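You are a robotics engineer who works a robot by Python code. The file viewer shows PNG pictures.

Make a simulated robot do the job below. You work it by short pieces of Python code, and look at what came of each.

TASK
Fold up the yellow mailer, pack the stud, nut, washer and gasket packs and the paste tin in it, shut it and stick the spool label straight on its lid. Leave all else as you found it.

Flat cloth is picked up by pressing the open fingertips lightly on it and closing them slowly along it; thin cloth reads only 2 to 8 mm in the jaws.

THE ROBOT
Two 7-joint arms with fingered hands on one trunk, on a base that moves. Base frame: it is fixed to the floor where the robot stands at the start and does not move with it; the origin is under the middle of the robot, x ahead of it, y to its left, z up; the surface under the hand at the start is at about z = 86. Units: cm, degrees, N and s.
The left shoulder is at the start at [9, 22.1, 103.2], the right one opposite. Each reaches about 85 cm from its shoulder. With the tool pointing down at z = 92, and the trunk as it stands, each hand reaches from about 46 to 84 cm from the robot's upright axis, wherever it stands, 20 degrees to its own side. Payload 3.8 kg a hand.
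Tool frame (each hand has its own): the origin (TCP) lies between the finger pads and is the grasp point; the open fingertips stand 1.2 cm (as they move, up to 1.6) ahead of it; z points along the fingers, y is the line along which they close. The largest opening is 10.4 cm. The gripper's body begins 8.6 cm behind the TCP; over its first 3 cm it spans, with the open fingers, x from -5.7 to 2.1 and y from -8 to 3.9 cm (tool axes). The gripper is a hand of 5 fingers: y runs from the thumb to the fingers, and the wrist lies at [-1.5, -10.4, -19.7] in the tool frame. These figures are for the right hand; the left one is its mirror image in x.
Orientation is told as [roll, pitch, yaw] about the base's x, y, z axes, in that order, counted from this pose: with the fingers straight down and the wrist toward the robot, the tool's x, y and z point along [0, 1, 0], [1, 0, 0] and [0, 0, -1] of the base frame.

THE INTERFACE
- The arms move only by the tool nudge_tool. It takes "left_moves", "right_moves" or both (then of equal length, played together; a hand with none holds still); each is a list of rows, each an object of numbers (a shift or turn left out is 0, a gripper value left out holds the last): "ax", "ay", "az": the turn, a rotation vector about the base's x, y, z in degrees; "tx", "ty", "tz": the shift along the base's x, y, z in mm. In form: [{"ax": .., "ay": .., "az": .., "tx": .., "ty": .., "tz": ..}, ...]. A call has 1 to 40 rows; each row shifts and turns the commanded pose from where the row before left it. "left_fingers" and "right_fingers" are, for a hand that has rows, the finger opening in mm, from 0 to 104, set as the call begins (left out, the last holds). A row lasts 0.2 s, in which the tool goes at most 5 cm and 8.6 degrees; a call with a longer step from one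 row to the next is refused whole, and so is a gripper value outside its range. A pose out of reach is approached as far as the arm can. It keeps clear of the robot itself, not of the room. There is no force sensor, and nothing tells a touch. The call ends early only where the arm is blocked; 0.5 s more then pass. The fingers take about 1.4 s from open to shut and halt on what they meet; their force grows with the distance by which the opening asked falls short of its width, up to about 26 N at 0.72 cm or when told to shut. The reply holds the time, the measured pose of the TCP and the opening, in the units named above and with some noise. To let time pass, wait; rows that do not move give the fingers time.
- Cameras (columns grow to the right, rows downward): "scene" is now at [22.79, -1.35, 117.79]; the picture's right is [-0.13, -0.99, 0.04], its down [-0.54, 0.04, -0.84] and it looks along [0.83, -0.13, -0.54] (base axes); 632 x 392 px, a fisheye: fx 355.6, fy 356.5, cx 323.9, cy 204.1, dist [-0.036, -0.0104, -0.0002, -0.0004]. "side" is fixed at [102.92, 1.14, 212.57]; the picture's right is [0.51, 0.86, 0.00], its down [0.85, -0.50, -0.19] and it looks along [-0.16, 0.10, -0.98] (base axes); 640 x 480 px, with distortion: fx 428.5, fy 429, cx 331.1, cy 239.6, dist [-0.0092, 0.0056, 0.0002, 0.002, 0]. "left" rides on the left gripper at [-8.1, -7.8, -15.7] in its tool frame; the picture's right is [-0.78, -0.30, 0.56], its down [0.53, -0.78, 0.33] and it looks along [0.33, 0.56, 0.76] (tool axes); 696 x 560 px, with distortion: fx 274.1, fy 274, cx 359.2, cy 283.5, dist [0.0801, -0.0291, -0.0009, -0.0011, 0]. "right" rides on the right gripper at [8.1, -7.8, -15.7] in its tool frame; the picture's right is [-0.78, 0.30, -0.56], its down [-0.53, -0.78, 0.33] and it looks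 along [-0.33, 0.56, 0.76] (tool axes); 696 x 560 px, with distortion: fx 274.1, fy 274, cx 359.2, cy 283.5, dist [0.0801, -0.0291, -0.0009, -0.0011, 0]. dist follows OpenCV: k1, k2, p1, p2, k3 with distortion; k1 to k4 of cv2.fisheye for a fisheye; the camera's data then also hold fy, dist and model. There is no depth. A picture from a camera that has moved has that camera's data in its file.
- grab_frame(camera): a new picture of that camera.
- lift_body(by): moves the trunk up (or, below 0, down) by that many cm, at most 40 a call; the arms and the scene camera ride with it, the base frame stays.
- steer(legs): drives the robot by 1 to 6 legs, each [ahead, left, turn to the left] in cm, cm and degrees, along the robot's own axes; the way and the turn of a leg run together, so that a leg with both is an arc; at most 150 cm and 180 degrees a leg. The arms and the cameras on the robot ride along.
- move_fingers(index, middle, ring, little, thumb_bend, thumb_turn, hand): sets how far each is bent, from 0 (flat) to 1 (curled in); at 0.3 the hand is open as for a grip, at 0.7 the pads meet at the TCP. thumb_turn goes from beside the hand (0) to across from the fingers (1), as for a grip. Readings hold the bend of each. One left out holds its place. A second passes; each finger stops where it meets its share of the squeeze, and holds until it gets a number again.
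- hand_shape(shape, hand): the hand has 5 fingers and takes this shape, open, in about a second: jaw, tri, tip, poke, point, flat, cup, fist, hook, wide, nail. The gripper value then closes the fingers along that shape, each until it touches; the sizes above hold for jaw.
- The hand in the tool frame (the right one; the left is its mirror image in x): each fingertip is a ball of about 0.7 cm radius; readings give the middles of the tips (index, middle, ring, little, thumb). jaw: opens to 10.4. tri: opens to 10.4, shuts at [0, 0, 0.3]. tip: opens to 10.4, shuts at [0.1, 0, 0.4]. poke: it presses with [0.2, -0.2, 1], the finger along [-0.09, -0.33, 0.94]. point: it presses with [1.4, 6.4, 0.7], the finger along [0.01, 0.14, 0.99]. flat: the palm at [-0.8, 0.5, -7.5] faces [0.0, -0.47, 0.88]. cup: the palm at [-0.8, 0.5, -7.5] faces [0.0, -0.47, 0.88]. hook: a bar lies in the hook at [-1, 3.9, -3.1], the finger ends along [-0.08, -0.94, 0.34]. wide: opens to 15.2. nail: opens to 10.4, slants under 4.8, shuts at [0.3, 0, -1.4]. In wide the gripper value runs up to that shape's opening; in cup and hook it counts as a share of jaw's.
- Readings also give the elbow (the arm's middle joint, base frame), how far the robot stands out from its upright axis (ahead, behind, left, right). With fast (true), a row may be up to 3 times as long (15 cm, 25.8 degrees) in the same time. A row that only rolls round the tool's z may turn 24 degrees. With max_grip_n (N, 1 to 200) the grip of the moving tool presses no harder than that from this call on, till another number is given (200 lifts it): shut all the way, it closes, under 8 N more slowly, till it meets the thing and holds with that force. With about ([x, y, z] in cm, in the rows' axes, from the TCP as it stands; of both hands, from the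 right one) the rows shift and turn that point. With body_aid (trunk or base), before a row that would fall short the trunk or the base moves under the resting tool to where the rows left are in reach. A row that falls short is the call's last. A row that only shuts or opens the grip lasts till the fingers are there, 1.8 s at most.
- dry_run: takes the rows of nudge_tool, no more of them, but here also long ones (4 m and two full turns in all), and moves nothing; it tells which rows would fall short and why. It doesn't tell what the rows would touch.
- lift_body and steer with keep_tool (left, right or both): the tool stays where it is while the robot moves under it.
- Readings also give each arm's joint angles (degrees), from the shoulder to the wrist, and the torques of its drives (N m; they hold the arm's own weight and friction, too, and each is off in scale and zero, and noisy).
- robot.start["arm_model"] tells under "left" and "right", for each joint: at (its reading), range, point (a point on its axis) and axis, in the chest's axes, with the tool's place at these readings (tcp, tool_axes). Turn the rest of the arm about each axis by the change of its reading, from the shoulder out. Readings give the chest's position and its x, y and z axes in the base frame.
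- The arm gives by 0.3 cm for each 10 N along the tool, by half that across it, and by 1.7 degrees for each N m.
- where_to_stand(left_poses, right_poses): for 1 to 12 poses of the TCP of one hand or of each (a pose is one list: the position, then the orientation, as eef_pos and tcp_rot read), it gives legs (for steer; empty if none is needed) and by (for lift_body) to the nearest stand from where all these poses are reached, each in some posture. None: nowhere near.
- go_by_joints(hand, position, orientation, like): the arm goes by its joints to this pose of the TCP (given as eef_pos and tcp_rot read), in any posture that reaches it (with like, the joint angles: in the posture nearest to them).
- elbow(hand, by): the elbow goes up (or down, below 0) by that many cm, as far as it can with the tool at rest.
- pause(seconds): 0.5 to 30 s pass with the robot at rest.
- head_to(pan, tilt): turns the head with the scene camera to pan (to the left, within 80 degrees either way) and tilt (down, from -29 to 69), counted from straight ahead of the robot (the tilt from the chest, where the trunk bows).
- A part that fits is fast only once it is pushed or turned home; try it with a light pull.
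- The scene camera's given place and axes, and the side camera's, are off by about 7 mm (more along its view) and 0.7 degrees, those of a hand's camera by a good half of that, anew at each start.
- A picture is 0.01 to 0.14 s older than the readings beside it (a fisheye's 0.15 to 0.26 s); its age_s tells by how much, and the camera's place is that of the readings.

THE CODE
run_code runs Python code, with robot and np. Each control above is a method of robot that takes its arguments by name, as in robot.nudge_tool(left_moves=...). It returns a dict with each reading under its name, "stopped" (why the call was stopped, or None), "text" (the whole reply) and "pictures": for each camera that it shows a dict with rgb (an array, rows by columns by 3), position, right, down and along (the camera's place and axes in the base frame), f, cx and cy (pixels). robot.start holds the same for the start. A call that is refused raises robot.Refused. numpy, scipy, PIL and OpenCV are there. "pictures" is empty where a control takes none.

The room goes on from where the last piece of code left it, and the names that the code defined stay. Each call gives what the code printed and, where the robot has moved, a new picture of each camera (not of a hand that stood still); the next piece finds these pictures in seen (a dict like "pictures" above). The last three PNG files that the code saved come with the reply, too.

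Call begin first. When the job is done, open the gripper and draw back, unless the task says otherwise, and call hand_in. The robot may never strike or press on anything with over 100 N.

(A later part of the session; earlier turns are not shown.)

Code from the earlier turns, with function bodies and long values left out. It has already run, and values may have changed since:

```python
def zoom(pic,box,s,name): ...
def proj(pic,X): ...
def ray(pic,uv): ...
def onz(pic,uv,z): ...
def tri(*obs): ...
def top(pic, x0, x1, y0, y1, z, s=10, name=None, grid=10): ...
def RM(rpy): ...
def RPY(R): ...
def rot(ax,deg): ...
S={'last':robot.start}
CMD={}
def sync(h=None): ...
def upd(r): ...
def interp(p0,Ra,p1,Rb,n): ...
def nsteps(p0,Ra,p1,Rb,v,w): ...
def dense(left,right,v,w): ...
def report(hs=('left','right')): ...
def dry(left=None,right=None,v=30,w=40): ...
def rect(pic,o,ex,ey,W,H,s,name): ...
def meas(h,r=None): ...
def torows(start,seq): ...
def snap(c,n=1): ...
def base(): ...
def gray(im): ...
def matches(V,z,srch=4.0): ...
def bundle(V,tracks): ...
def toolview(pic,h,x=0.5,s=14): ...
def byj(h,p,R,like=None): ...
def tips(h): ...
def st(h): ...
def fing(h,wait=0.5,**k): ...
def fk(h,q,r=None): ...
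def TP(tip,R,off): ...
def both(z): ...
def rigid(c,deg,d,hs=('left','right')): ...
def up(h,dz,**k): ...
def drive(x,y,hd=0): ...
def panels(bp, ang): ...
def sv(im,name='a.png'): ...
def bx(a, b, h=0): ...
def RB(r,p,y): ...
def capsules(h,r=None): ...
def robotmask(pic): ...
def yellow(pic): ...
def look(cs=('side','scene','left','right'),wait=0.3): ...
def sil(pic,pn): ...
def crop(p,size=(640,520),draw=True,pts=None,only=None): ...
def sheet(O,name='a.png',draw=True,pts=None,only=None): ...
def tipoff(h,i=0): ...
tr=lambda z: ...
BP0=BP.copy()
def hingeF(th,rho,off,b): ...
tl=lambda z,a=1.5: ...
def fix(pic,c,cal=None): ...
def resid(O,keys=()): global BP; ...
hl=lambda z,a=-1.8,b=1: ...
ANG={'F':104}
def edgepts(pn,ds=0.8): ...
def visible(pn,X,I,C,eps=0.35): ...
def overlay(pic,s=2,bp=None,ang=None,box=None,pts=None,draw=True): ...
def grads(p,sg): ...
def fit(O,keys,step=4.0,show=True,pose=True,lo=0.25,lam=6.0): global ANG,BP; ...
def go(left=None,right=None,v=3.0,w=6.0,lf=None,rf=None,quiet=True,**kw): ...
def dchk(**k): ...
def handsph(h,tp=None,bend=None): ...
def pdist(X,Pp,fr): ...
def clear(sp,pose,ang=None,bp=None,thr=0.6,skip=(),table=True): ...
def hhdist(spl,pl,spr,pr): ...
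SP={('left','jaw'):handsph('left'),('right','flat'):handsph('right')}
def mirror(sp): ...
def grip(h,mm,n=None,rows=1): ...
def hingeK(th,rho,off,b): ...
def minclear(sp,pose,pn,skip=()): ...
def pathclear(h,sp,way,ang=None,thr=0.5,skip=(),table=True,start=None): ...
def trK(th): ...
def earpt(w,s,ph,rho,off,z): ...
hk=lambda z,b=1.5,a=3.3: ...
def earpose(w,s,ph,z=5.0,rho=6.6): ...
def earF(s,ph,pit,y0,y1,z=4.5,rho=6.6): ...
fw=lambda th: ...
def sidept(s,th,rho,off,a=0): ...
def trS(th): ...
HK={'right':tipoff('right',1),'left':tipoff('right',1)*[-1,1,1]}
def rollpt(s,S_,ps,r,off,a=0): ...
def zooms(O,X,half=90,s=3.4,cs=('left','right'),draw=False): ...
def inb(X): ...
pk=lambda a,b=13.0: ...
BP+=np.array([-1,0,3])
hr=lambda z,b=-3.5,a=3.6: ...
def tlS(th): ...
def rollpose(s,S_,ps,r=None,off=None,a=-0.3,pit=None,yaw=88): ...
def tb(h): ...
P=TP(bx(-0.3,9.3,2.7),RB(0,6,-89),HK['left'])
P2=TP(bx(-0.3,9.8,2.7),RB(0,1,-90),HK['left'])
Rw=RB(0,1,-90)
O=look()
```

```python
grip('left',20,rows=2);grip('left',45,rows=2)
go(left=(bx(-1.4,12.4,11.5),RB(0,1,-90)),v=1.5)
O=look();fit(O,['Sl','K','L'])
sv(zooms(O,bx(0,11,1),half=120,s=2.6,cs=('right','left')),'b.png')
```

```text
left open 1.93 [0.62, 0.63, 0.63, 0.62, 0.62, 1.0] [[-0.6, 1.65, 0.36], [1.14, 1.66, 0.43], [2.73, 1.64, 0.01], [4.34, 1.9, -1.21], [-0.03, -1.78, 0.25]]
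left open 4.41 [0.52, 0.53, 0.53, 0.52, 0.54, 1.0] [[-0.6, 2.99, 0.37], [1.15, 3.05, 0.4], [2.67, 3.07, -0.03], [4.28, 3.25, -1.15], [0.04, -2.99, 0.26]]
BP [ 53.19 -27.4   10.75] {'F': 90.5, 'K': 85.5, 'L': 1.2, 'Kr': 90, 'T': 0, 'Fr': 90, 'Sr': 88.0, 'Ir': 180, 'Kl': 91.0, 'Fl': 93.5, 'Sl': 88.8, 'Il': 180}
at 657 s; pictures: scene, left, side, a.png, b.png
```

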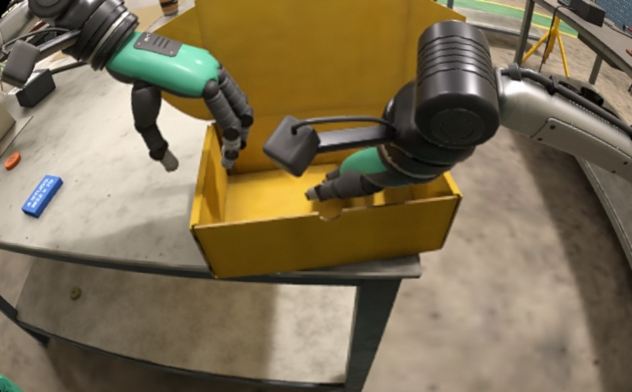

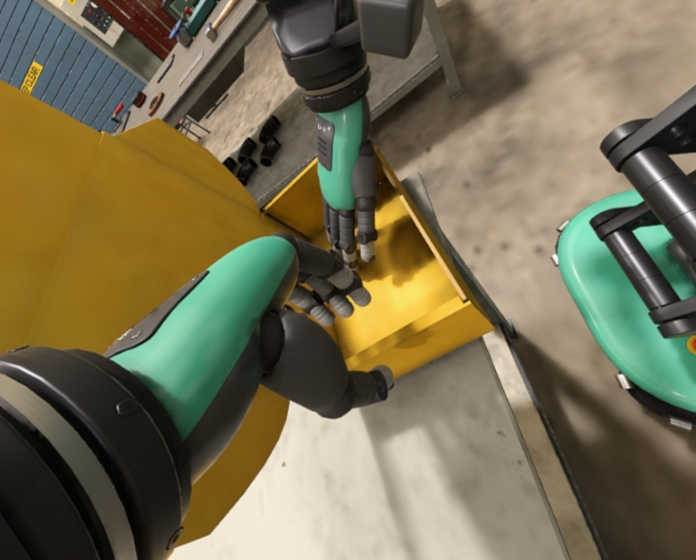

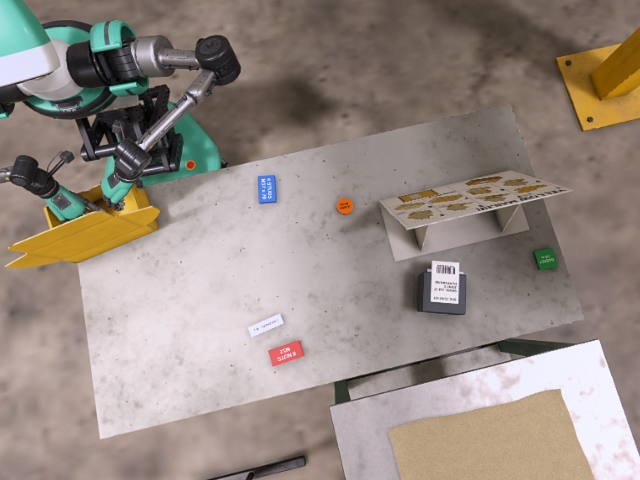

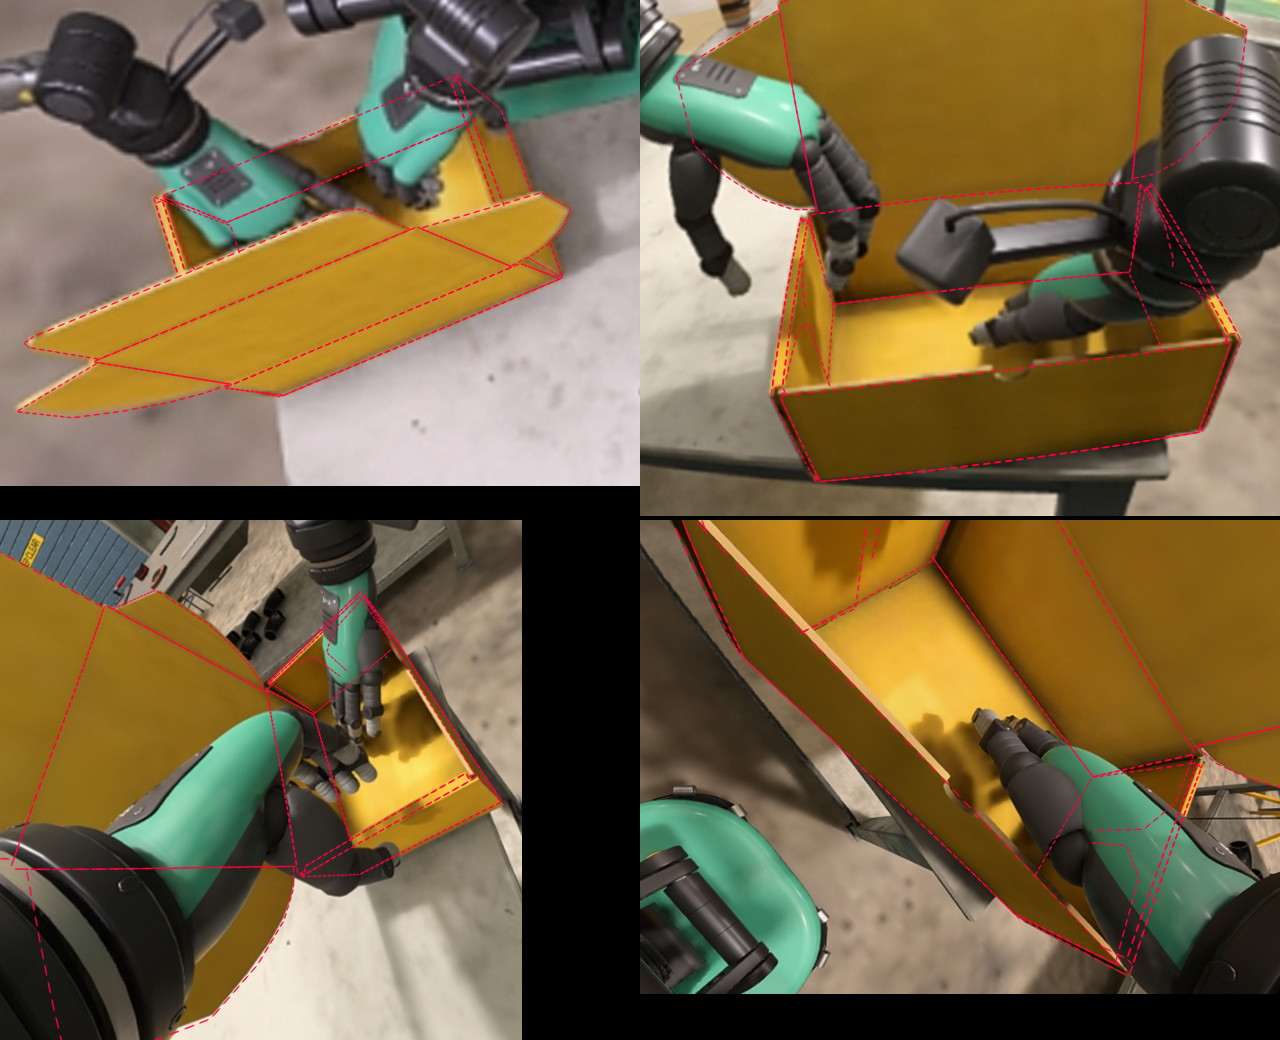

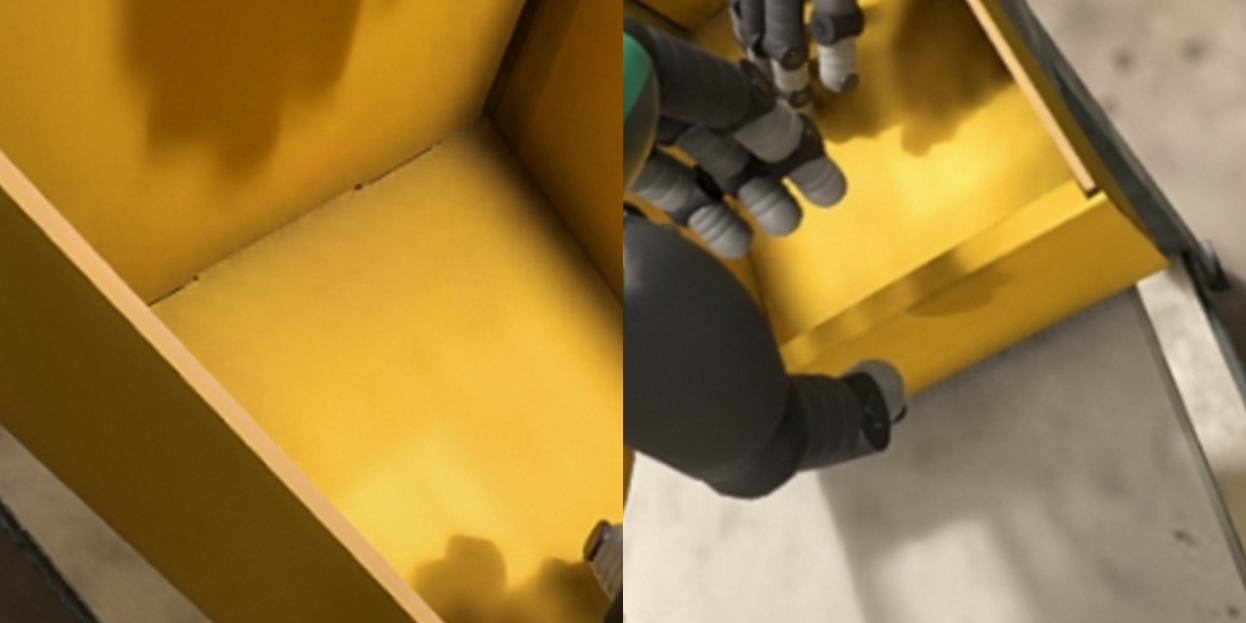

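```python
PL=(bx(-0.5,12.45,5.5),RB(0,0,-90))
print(pathclear('left',SP['left','jaw'],[PL],thr=0.3,skip=('Sl','Il','Ml','Fl','Kl')))
go(left=PL,v=1.5)
grip('left',20,rows=2);grip('left',0,n=15,rows=3)
spr=handsph('right')
p,R=CMD['right']
way=[(p+[0,0,1.5],R),(p+rot([0,0,1],BP[2])@np.array([0.3,-1,6]),R),(p+rot([0,0,1],BP[2])@np.array([-0.5,-3,14]),R)]
print(pathclear('right',spr,way,thr=0.8))
print(dry(right=way))
print(clear(spr,meas('right'),thr=1.0))
print(hhdist(SP['left','jaw'],meas('left'),spr,way[-1]))
```

```text
{}
left open 2.04 [0.63, 0.62, 0.62, 0.62, 0.62, 1.0] [[-0.61, 1.69, 0.41], [1.13, 1.73, 0.43], [2.75, 1.85, 0.09], [4.3, 1.97, -1.19], [0.01, -1.87, 0.28]]
left open 0.62 [0.7, 0.7, 0.7, 0.71, 0.65, 1.0] [[-0.58, 0.64, 0.35], [1.08, 0.69, 0.37], [2.75, 0.69, -0.05], [4.27, 0.77, -1.23], [-0.02, -1.33, 0.15]]
{(0, 'base:mid'): 0.5, (0, 'table:mid'): 0.7}
every row is in reach
right fingertips at the last pose, as now bent (base frame): [[43.7, -46.4, 100.6], [44.8, -48.5, 99.9], [44.3, -50.9, 100.6], [43.1, -53.3, 102.5], [40.2, -43.9, 103.9]]
{'base:idx': 0.6, 'base:mid': -0.0, 'base:ring': 0.7, 'F:thumb': 0.8, 'table:idx': 0.7, 'table:mid': 0.1, 'table:ring': 0.9}
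10.8
at 661 s; pictures: scene, left, side
```

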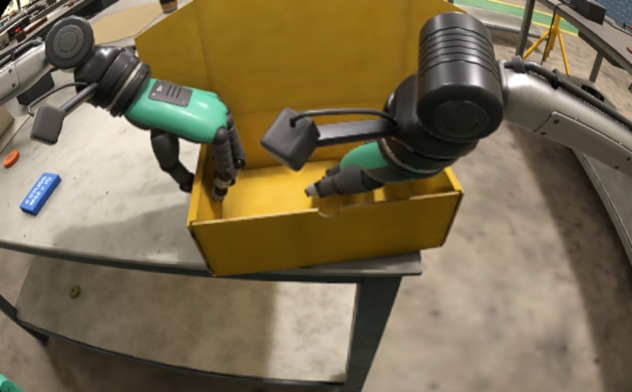

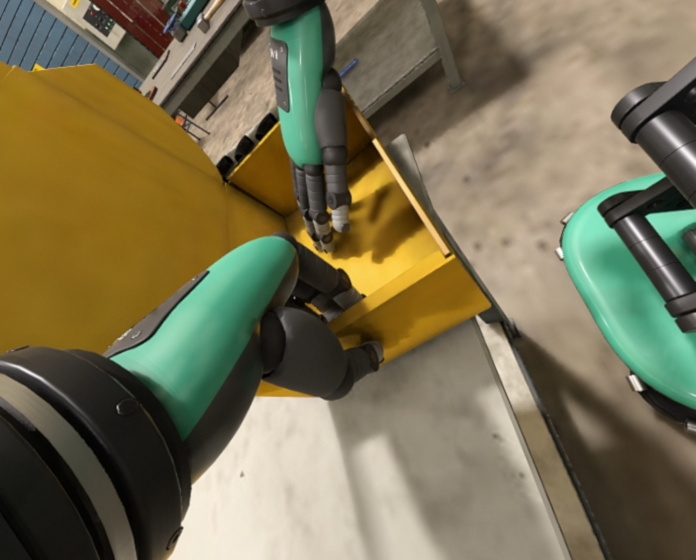

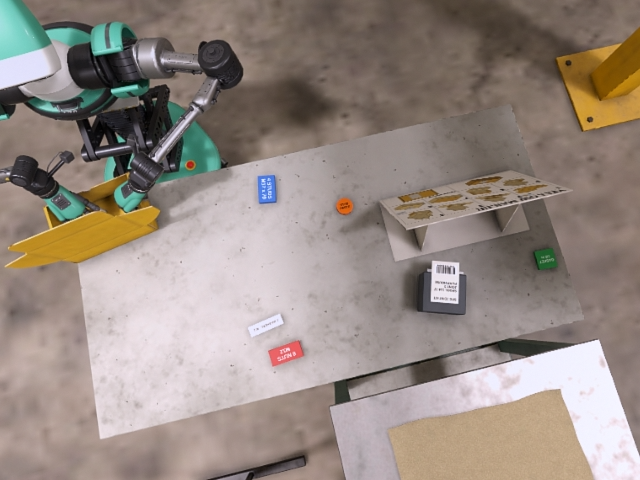

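```python
go(right=way,v=2)
upd(robot.hand_shape(shape='jaw',hand='right'))
grip('right',45,n=200,rows=2)
wayR=[(bx(-0.5,-12.45,13),RB(0,0,90)),(bx(-0.5,-12.45,5.5),RB(0,0,90))]
print(pathclear('right',handsph('right'),wayR,thr=0.8))
print(dry(right=wayR))
report()
```

```text
right open 4.58 [0.53, 0.53, 0.52, 0.53, 0.51, 1.0] [[0.62, 2.93, 0.5], [-1.04, 3.02, 0.39], [-2.75, 3.19, -0.04], [-4.23, 3.21, -1.31], [-0.02, -2.98, 0.3]]
{}
every row is in reach
right fingertips at the last pose, as now bent (base frame): [[40.1, -51.4, 91.2], [41.8, -51.5, 91.2], [43.4, -51.5, 91.6], [44.9, -51.6, 92.9], [40.0, -57.3, 91.3]]
left pos [ 50.52 -15.27  91.33] rpy [  0.    0.1 -79.3] err [ 0.14 -0.   -0.22] ang 0.1 open 0.44 q [141.9, 68.6, -119.7, 119.8, 124.5, -56.7, -36.5]
right pos [ 47.06 -36.14 101.03] rpy [-0.2 17.  24.4] err [-0.22  0.23 -0.04] ang 0.3 open 4.58 q [111.4, 37.4, -63.9, 116.2, 91.6, -102.5, 52.4]
at 666 s; pictures: scene, right, side
```

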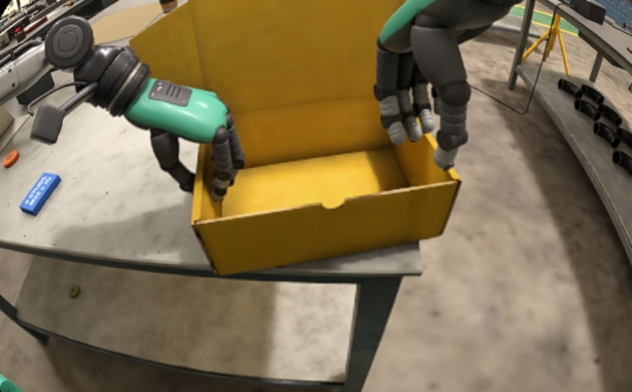

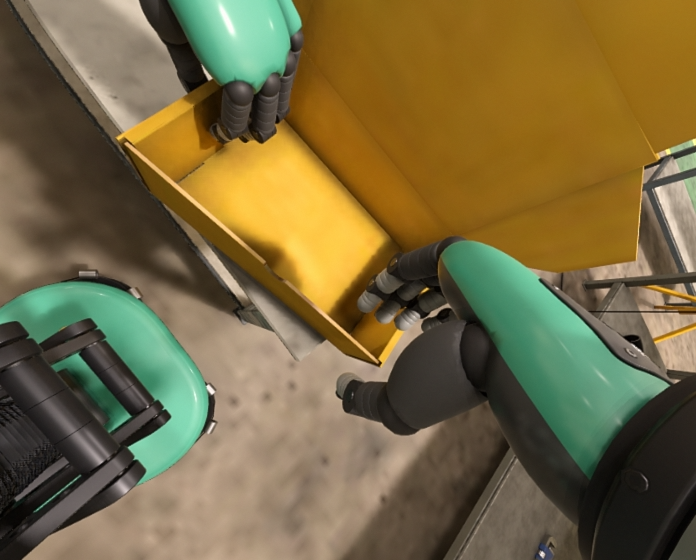

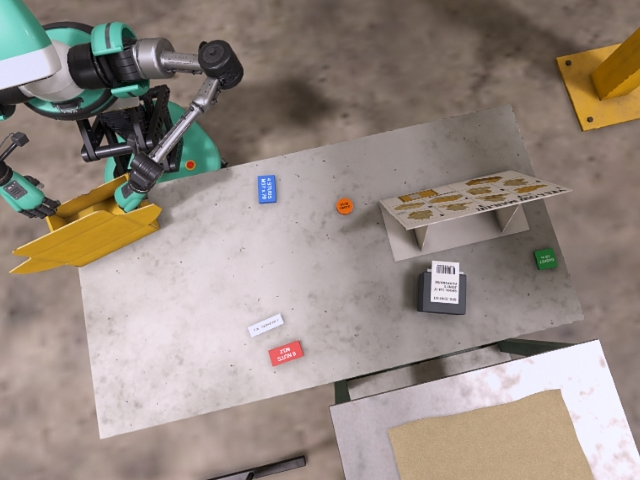

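```python
grip('left',14,rows=3)
go(right=wayR[0],v=3)
O=look();fit(O,['K','L'])
```

```text
left open 1.49 [0.65, 0.64, 0.64, 0.65, 0.64, 1.0] [[-0.61, 1.44, 0.41], [1.06, 1.47, 0.39], [2.79, 1.48, -0.02], [4.32, 1.7, -1.24], [-0.04, -1.51, 0.32]]
BP [ 53.94 -27.18  14.05] {'F': 90.5, 'K': 85.0, 'L': 2.2, 'Kr': 90, 'T': 0, 'Fr': 90, 'Sr': 88.0, 'Ir': 180, 'Kl': 91.0, 'Fl': 93.5, 'Sl': 88.8, 'Il': 180}
at 672 s; pictures: scene, right, left, side, a.png
```

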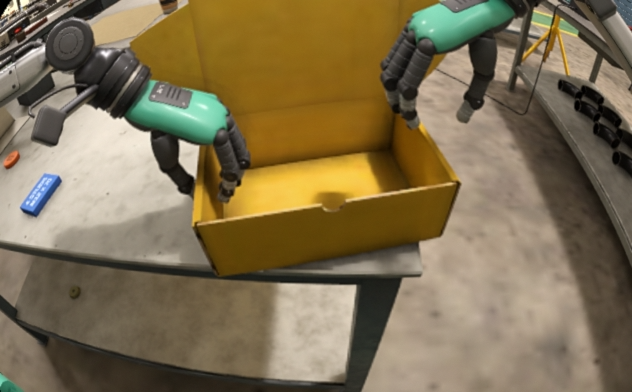

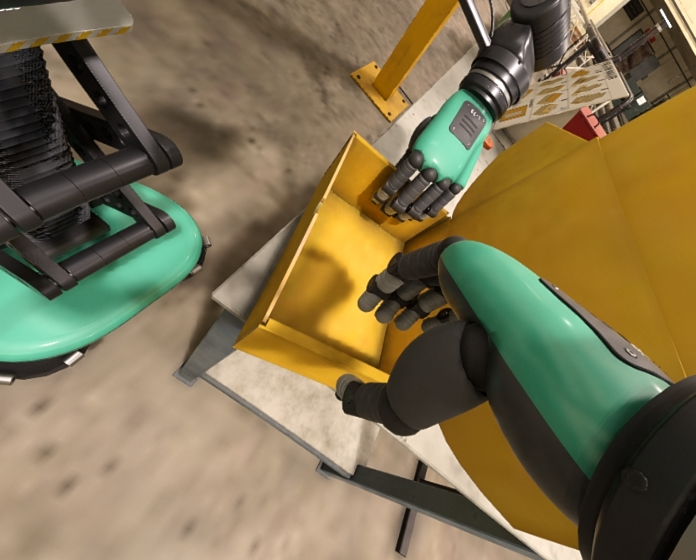

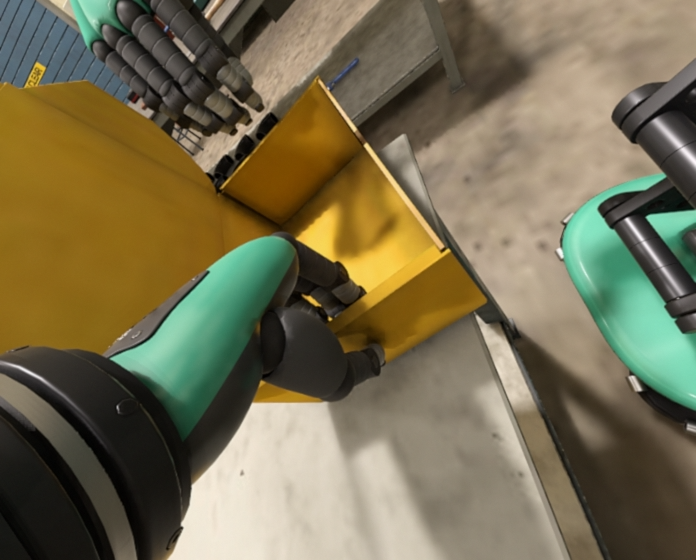

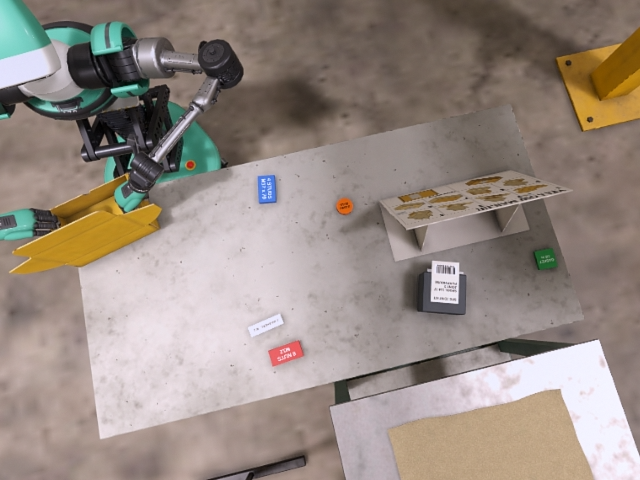

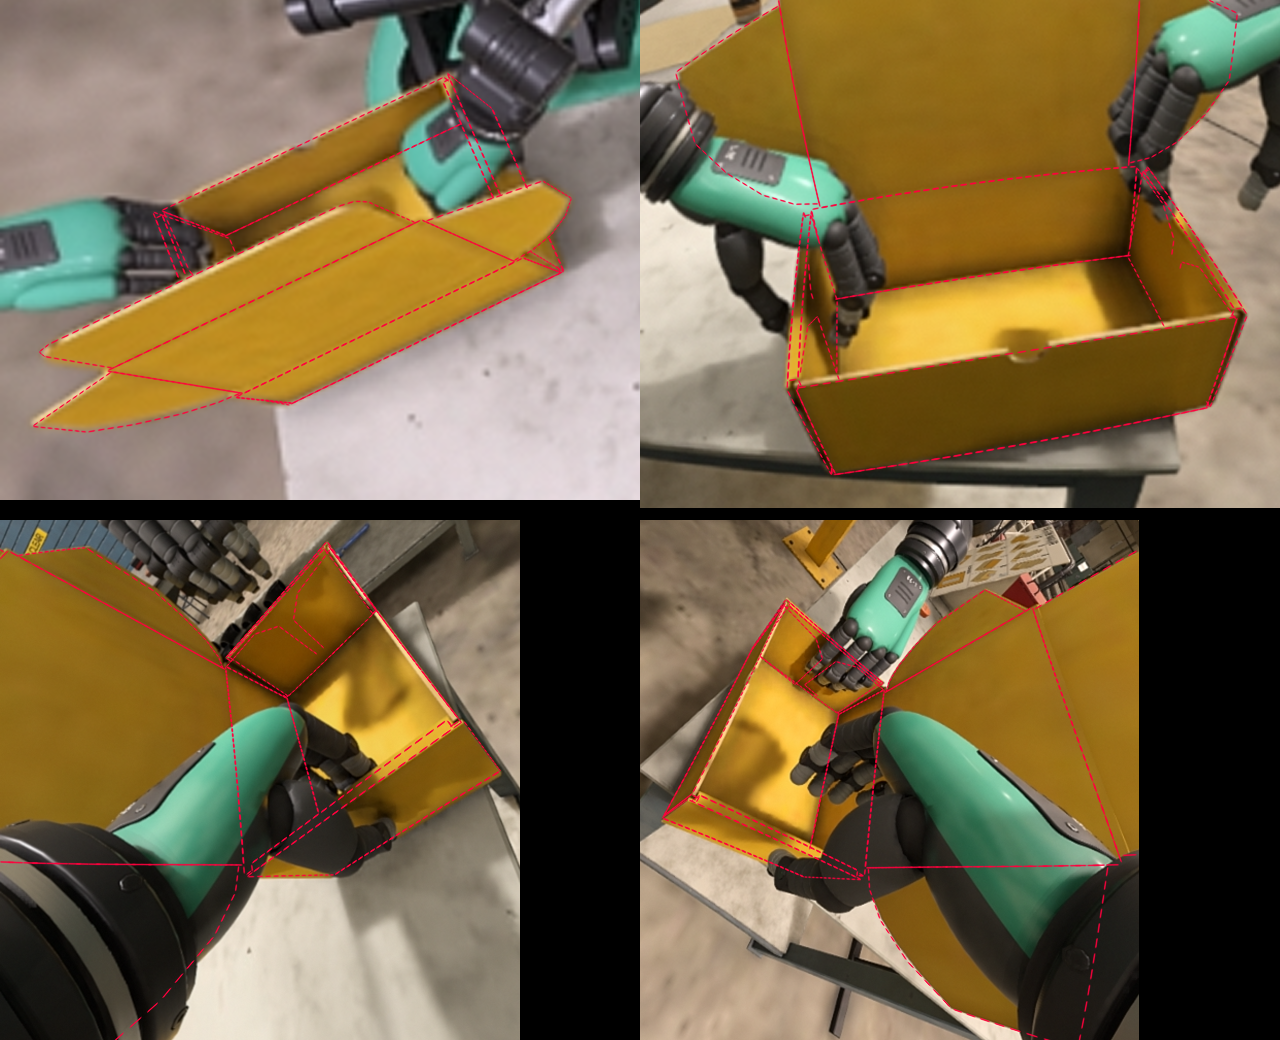

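```python
PR=(bx(-0.5,-12.4,5.5),RB(0,0,87));PL=(bx(-0.5,12.4,5.5),RB(0,0,-87))
print(pathclear('right',handsph('right'),[PR],thr=0.6))
go(right=PR,left=PL,v=1.5)
upd(robot.nudge_tool(left_moves=[{'tx':0}]*3,right_moves=[{'tx':0}]*3,left_fingers=16,right_fingers=16,max_grip_n=12))
upd(robot.nudge_tool(left_moves=[{'tx':0}]*4,right_moves=[{'tx':0}]*4,left_fingers=0,right_fingers=0,max_grip_n=12))
report()
def carry(bp2,dz):
    Q=rot([0,0,1],bp2[2]-BP0[2]);out={}
    for h in ('left','right'):
        p,R=G0[h];out[h]=(Q@(p-[BP0[0],BP0[1],0])+[bp2[0],bp2[1],dz],Q@R)
    return out
BP0=BP.copy();G0={h:CMD[h] for h in ('left','right')}
tg=np.array([58.5,-13,0.0])
ws=[carry(BP0,1.0)]+[carry(BP0+(tg-BP0)*u,1.0) for u in (0.25,0.5,0.75,1)]+[carry(tg,0.0)]
print(dry(left=[w['left'] for w in ws],right=[w['right'] for w in ws]))
```

```text
{}
left pos [ 50.53 -15.34  91.45] rpy [ -0.1  -0.1 -73.3] err [ 0.09 -0.08 -0.1 ] ang 0.4 open 0.4 q [143.0, 69.9, -120.6, 122.2, 120.0, -54.7, -28.2]
right pos [ 56.25 -39.23  91.56] rpy [  0.1  -0.1 101.3] err [-0.21  0.09  0.01] ang 0.3 open 0.58 q [86.8, 37.9, -54.8, 92.2, 105.5, -90.8, -49.9]
every row is in reach
left fingertips at the last pose, as now bent (base frame): [[54.5, -18.4, 91.1], [56.2, -18.9, 91.0], [57.8, -19.4, 91.3], [59.2, -19.8, 92.6], [55.6, -16.6, 91.1]]
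right fingertips at the last pose, as now bent (base frame): [[47.3, -40.4, 91.3], [49.0, -40.9, 91.2], [50.5, -41.4, 91.6], [52.0, -42.0, 92.8], [47.2, -42.4, 91.3]]
at 677 s; pictures: scene, right, left, side
```

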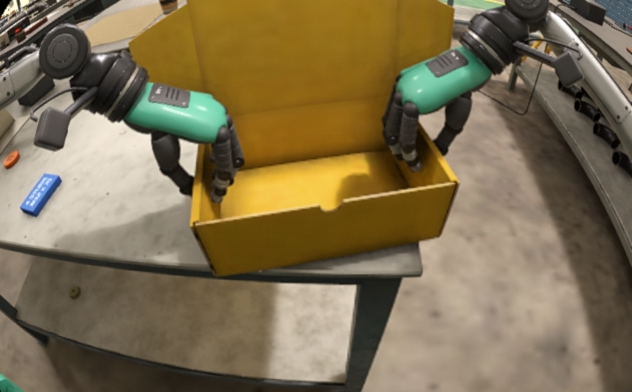

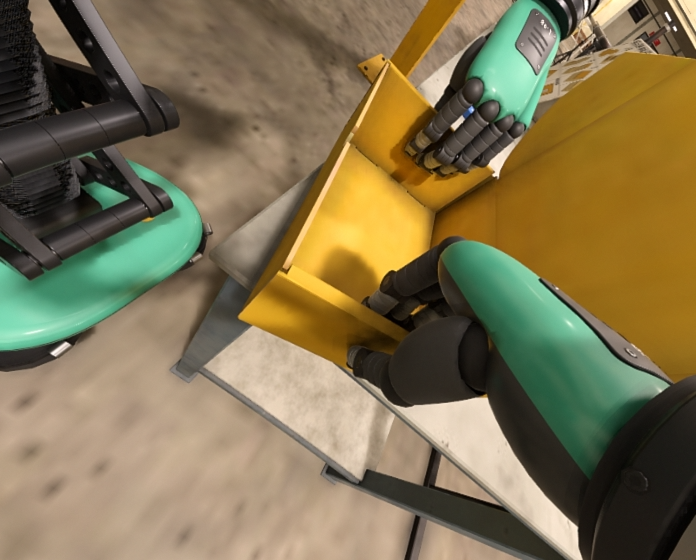

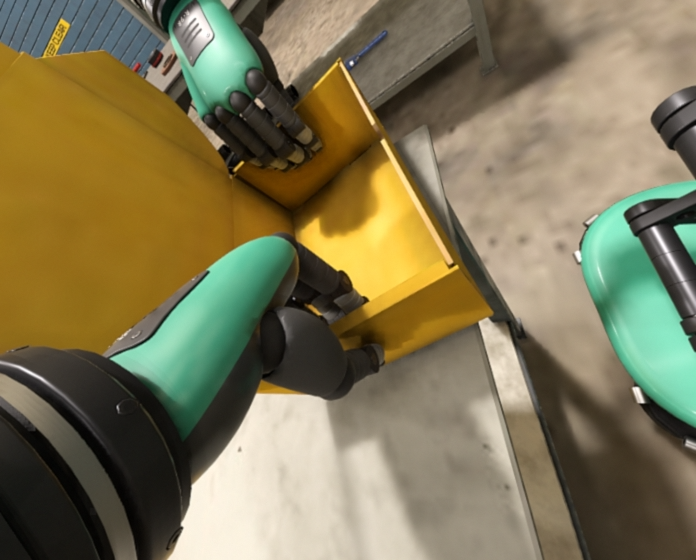

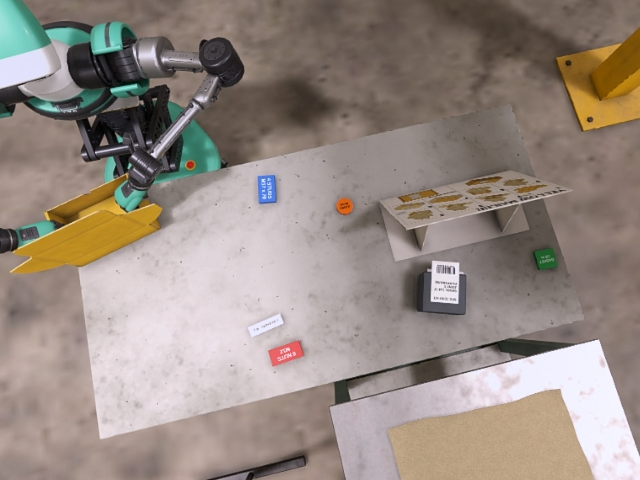

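```python
go(left=[w['left'] for w in ws[:-1]],right=[w['right'] for w in ws[:-1]],v=1.2,w=3)
go(left=ws[-1]['left'],right=ws[-1]['right'],v=0.4)
upd(robot.nudge_tool(left_moves=[{'tx':0}]*3,right_moves=[{'tx':0}]*3,left_fingers=16,right_fingers=16))
upd(robot.nudge_tool(left_moves=[{'tx':0}]*3,right_moves=[{'tx':0}]*3,left_fingers=42,right_fingers=42))
BP=tg.copy()
go(left=(bx(-1.5,12.6,13),RB(0,0,-87)),right=(bx(-1.5,-12.6,13),RB(0,0,87)),v=2)
O=look();fit(O,['K','L'])
```

```text
BP [ 58.65 -12.77   0.  ] {'F': 90.5, 'K': 85.0, 'L': 2.2, 'Kr': 90, 'T': 0, 'Fr': 90, 'Sr': 88.0, 'Ir': 180, 'Kl': 91.0, 'Fl': 93.5, 'Sl': 88.8, 'Il': 180}
at 687 s; pictures: scene, right, left, side, a.png
```

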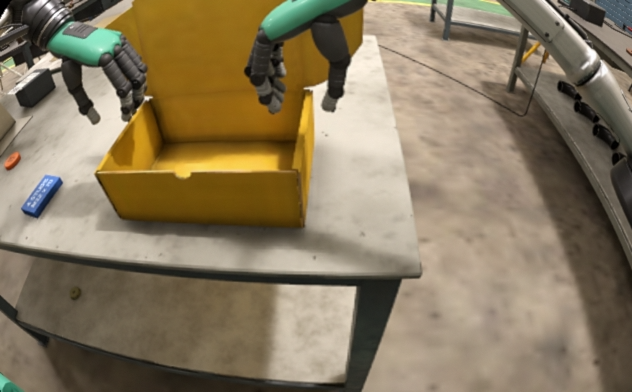

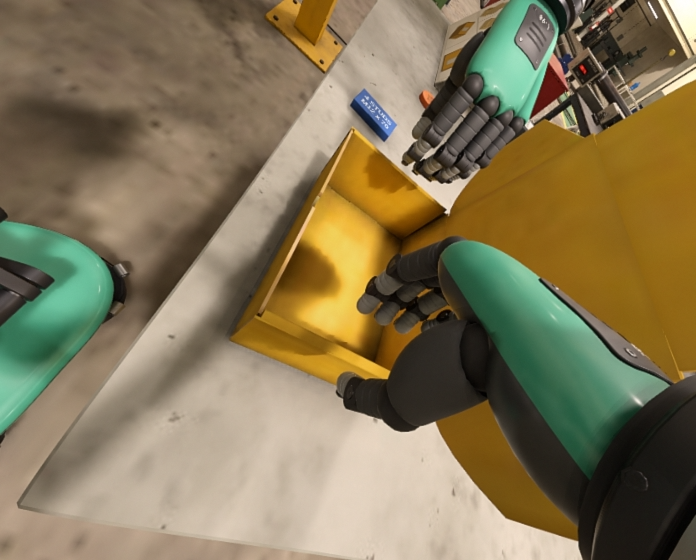

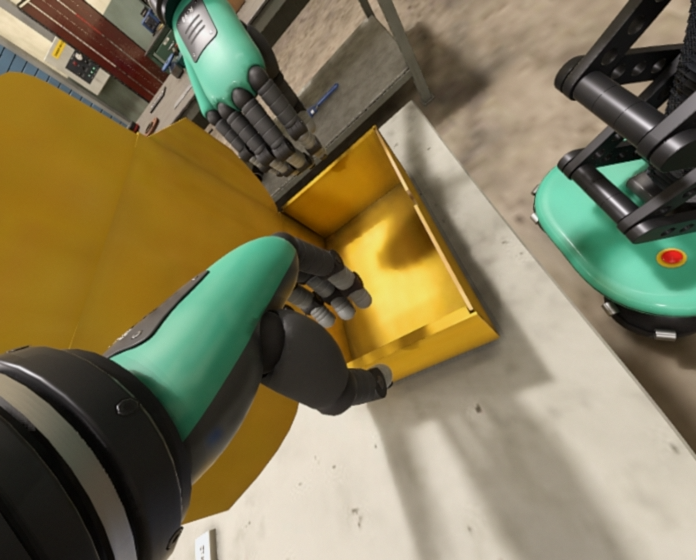

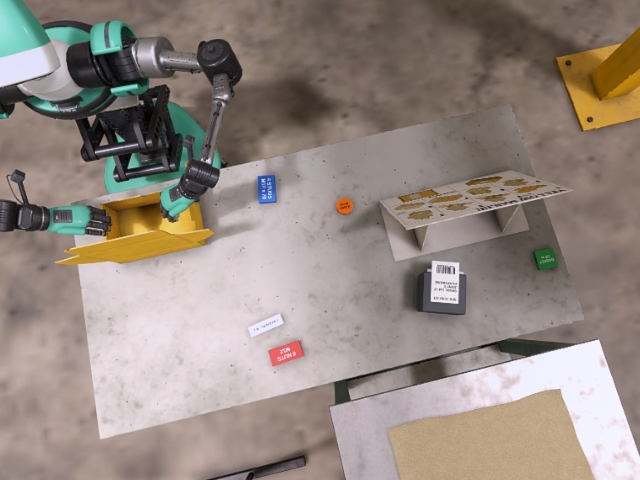

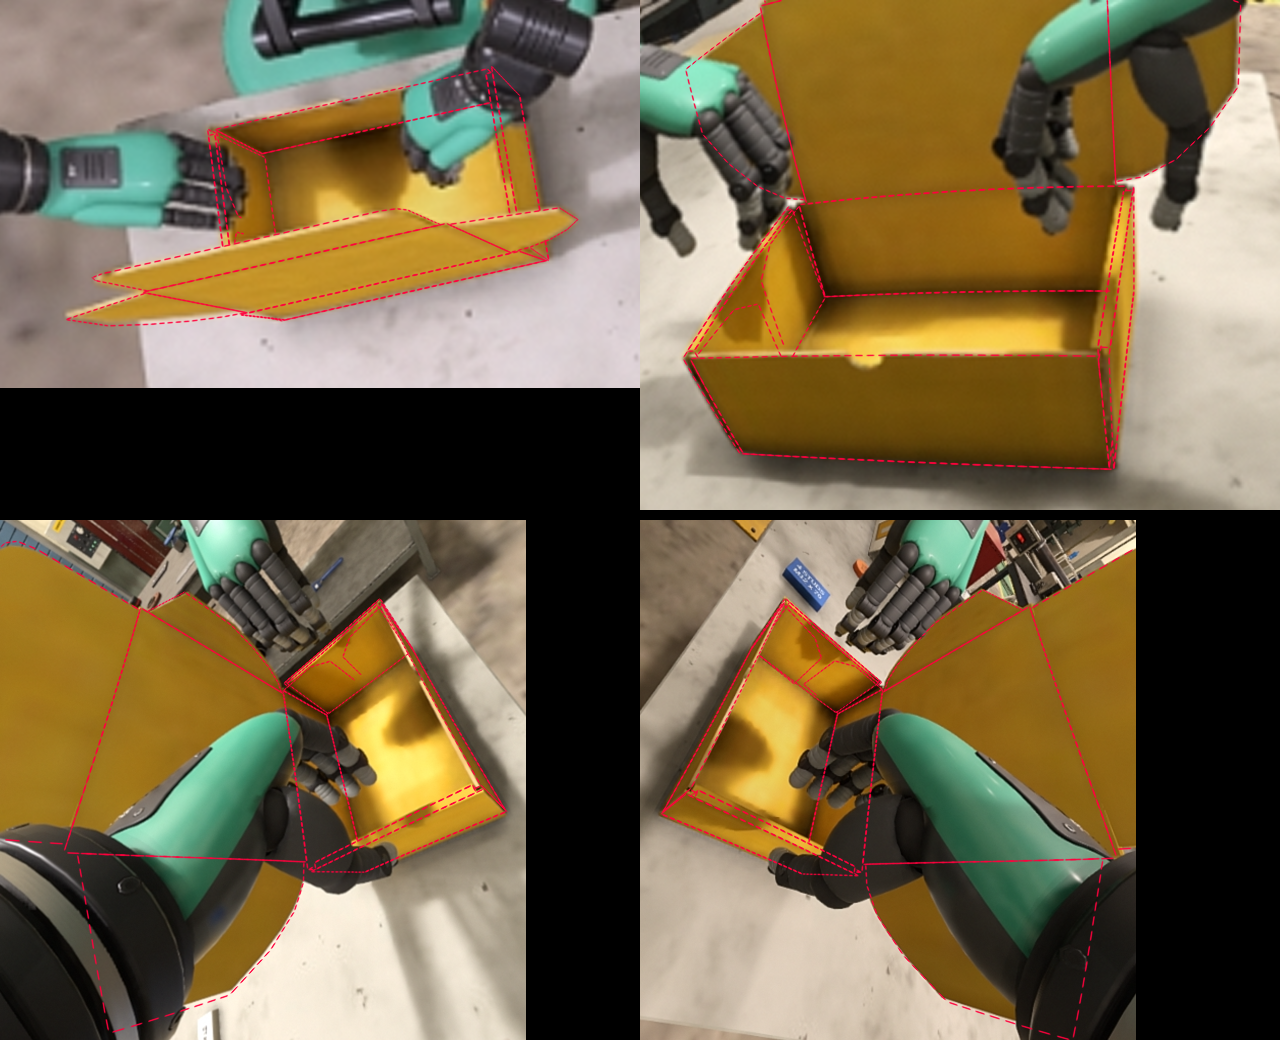

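```python
def rel(f,l,z):
    b=base();return np.array([b[0],b[1],0])+rot([0,0,1],b[2])@np.array([f,l,z],float)
def RR(r,p,y): return RM([r,p,y+base()[2]])
def home(h,f=43,l=22,z=108,pit=-10,yaw=15):
    s=1 if h=='left' else -1
    return (rel(f,s*l,z),RR(0,pit,-s*yaw))
wl=[(bx(-6,14,18),RB(0,0,-75)),home('left')];wr=[(bx(-6,-14,18),RB(0,0,70)),home('right')]
print(pathclear('left',SP['left','jaw'],wl,thr=1.5),pathclear('right',SP['right','jaw'],wr,thr=1.5))
dchk(left=wl,right=wr)
go(left=wl,right=wr,v=4,w=8)
report()
drive(8,5,0)
upd(robot.head_to(pan=10,tilt=35))
O=look();resid(O,['K','L']);sheet(O)
top(O['side'],40,120,-45,110,z=88,s=8,name='b.png',grid=10)
```

```text
{} {}
left pos [ 49.02  -8.73 107.83] rpy [ -0.2 -10.2 -16.4] err [ 0.19  0.02 -0.17] ang 0.4 open 4.03 q [155.9, 82.1, -97.3, 133.0, 95.4, -79.2, 40.3]
right pos [ 47.21 -52.52 108.06] rpy [ -0.3 -10.   13.2] err [-0.32  0.22  0.06] ang 0.3 open 4.03 q [105.5, 77.6, -43.8, 132.9, 91.0, -88.5, 41.0]
base [ 8.12  5.27 -0.1 ] [49.1, 34.7, 57.5, 57.3]
BP [ 58.72 -12.77  -0.45] {'F': 90.5, 'K': 85.0, 'L': 2.2, 'Kr': 90, 'T': 0, 'Fr': 90, 'Sr': 88.0, 'Ir': 180, 'Kl': 91.0, 'Fl': 93.5, 'Sl': 88.8, 'Il': 180}
BP [ 58.72 -12.7   -0.15] {'F': 90.5, 'K': 85.0, 'L': 2.2, 'Kr': 90, 'T': 0, 'Fr': 90, 'Sr': 88.0, 'Ir': 180, 'Kl': 91.0, 'Fl': 93.5, 'Sl': 88.8, 'Il': 180}
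at 694 s; pictures: scene, right, left, side, a.png, b.png
```

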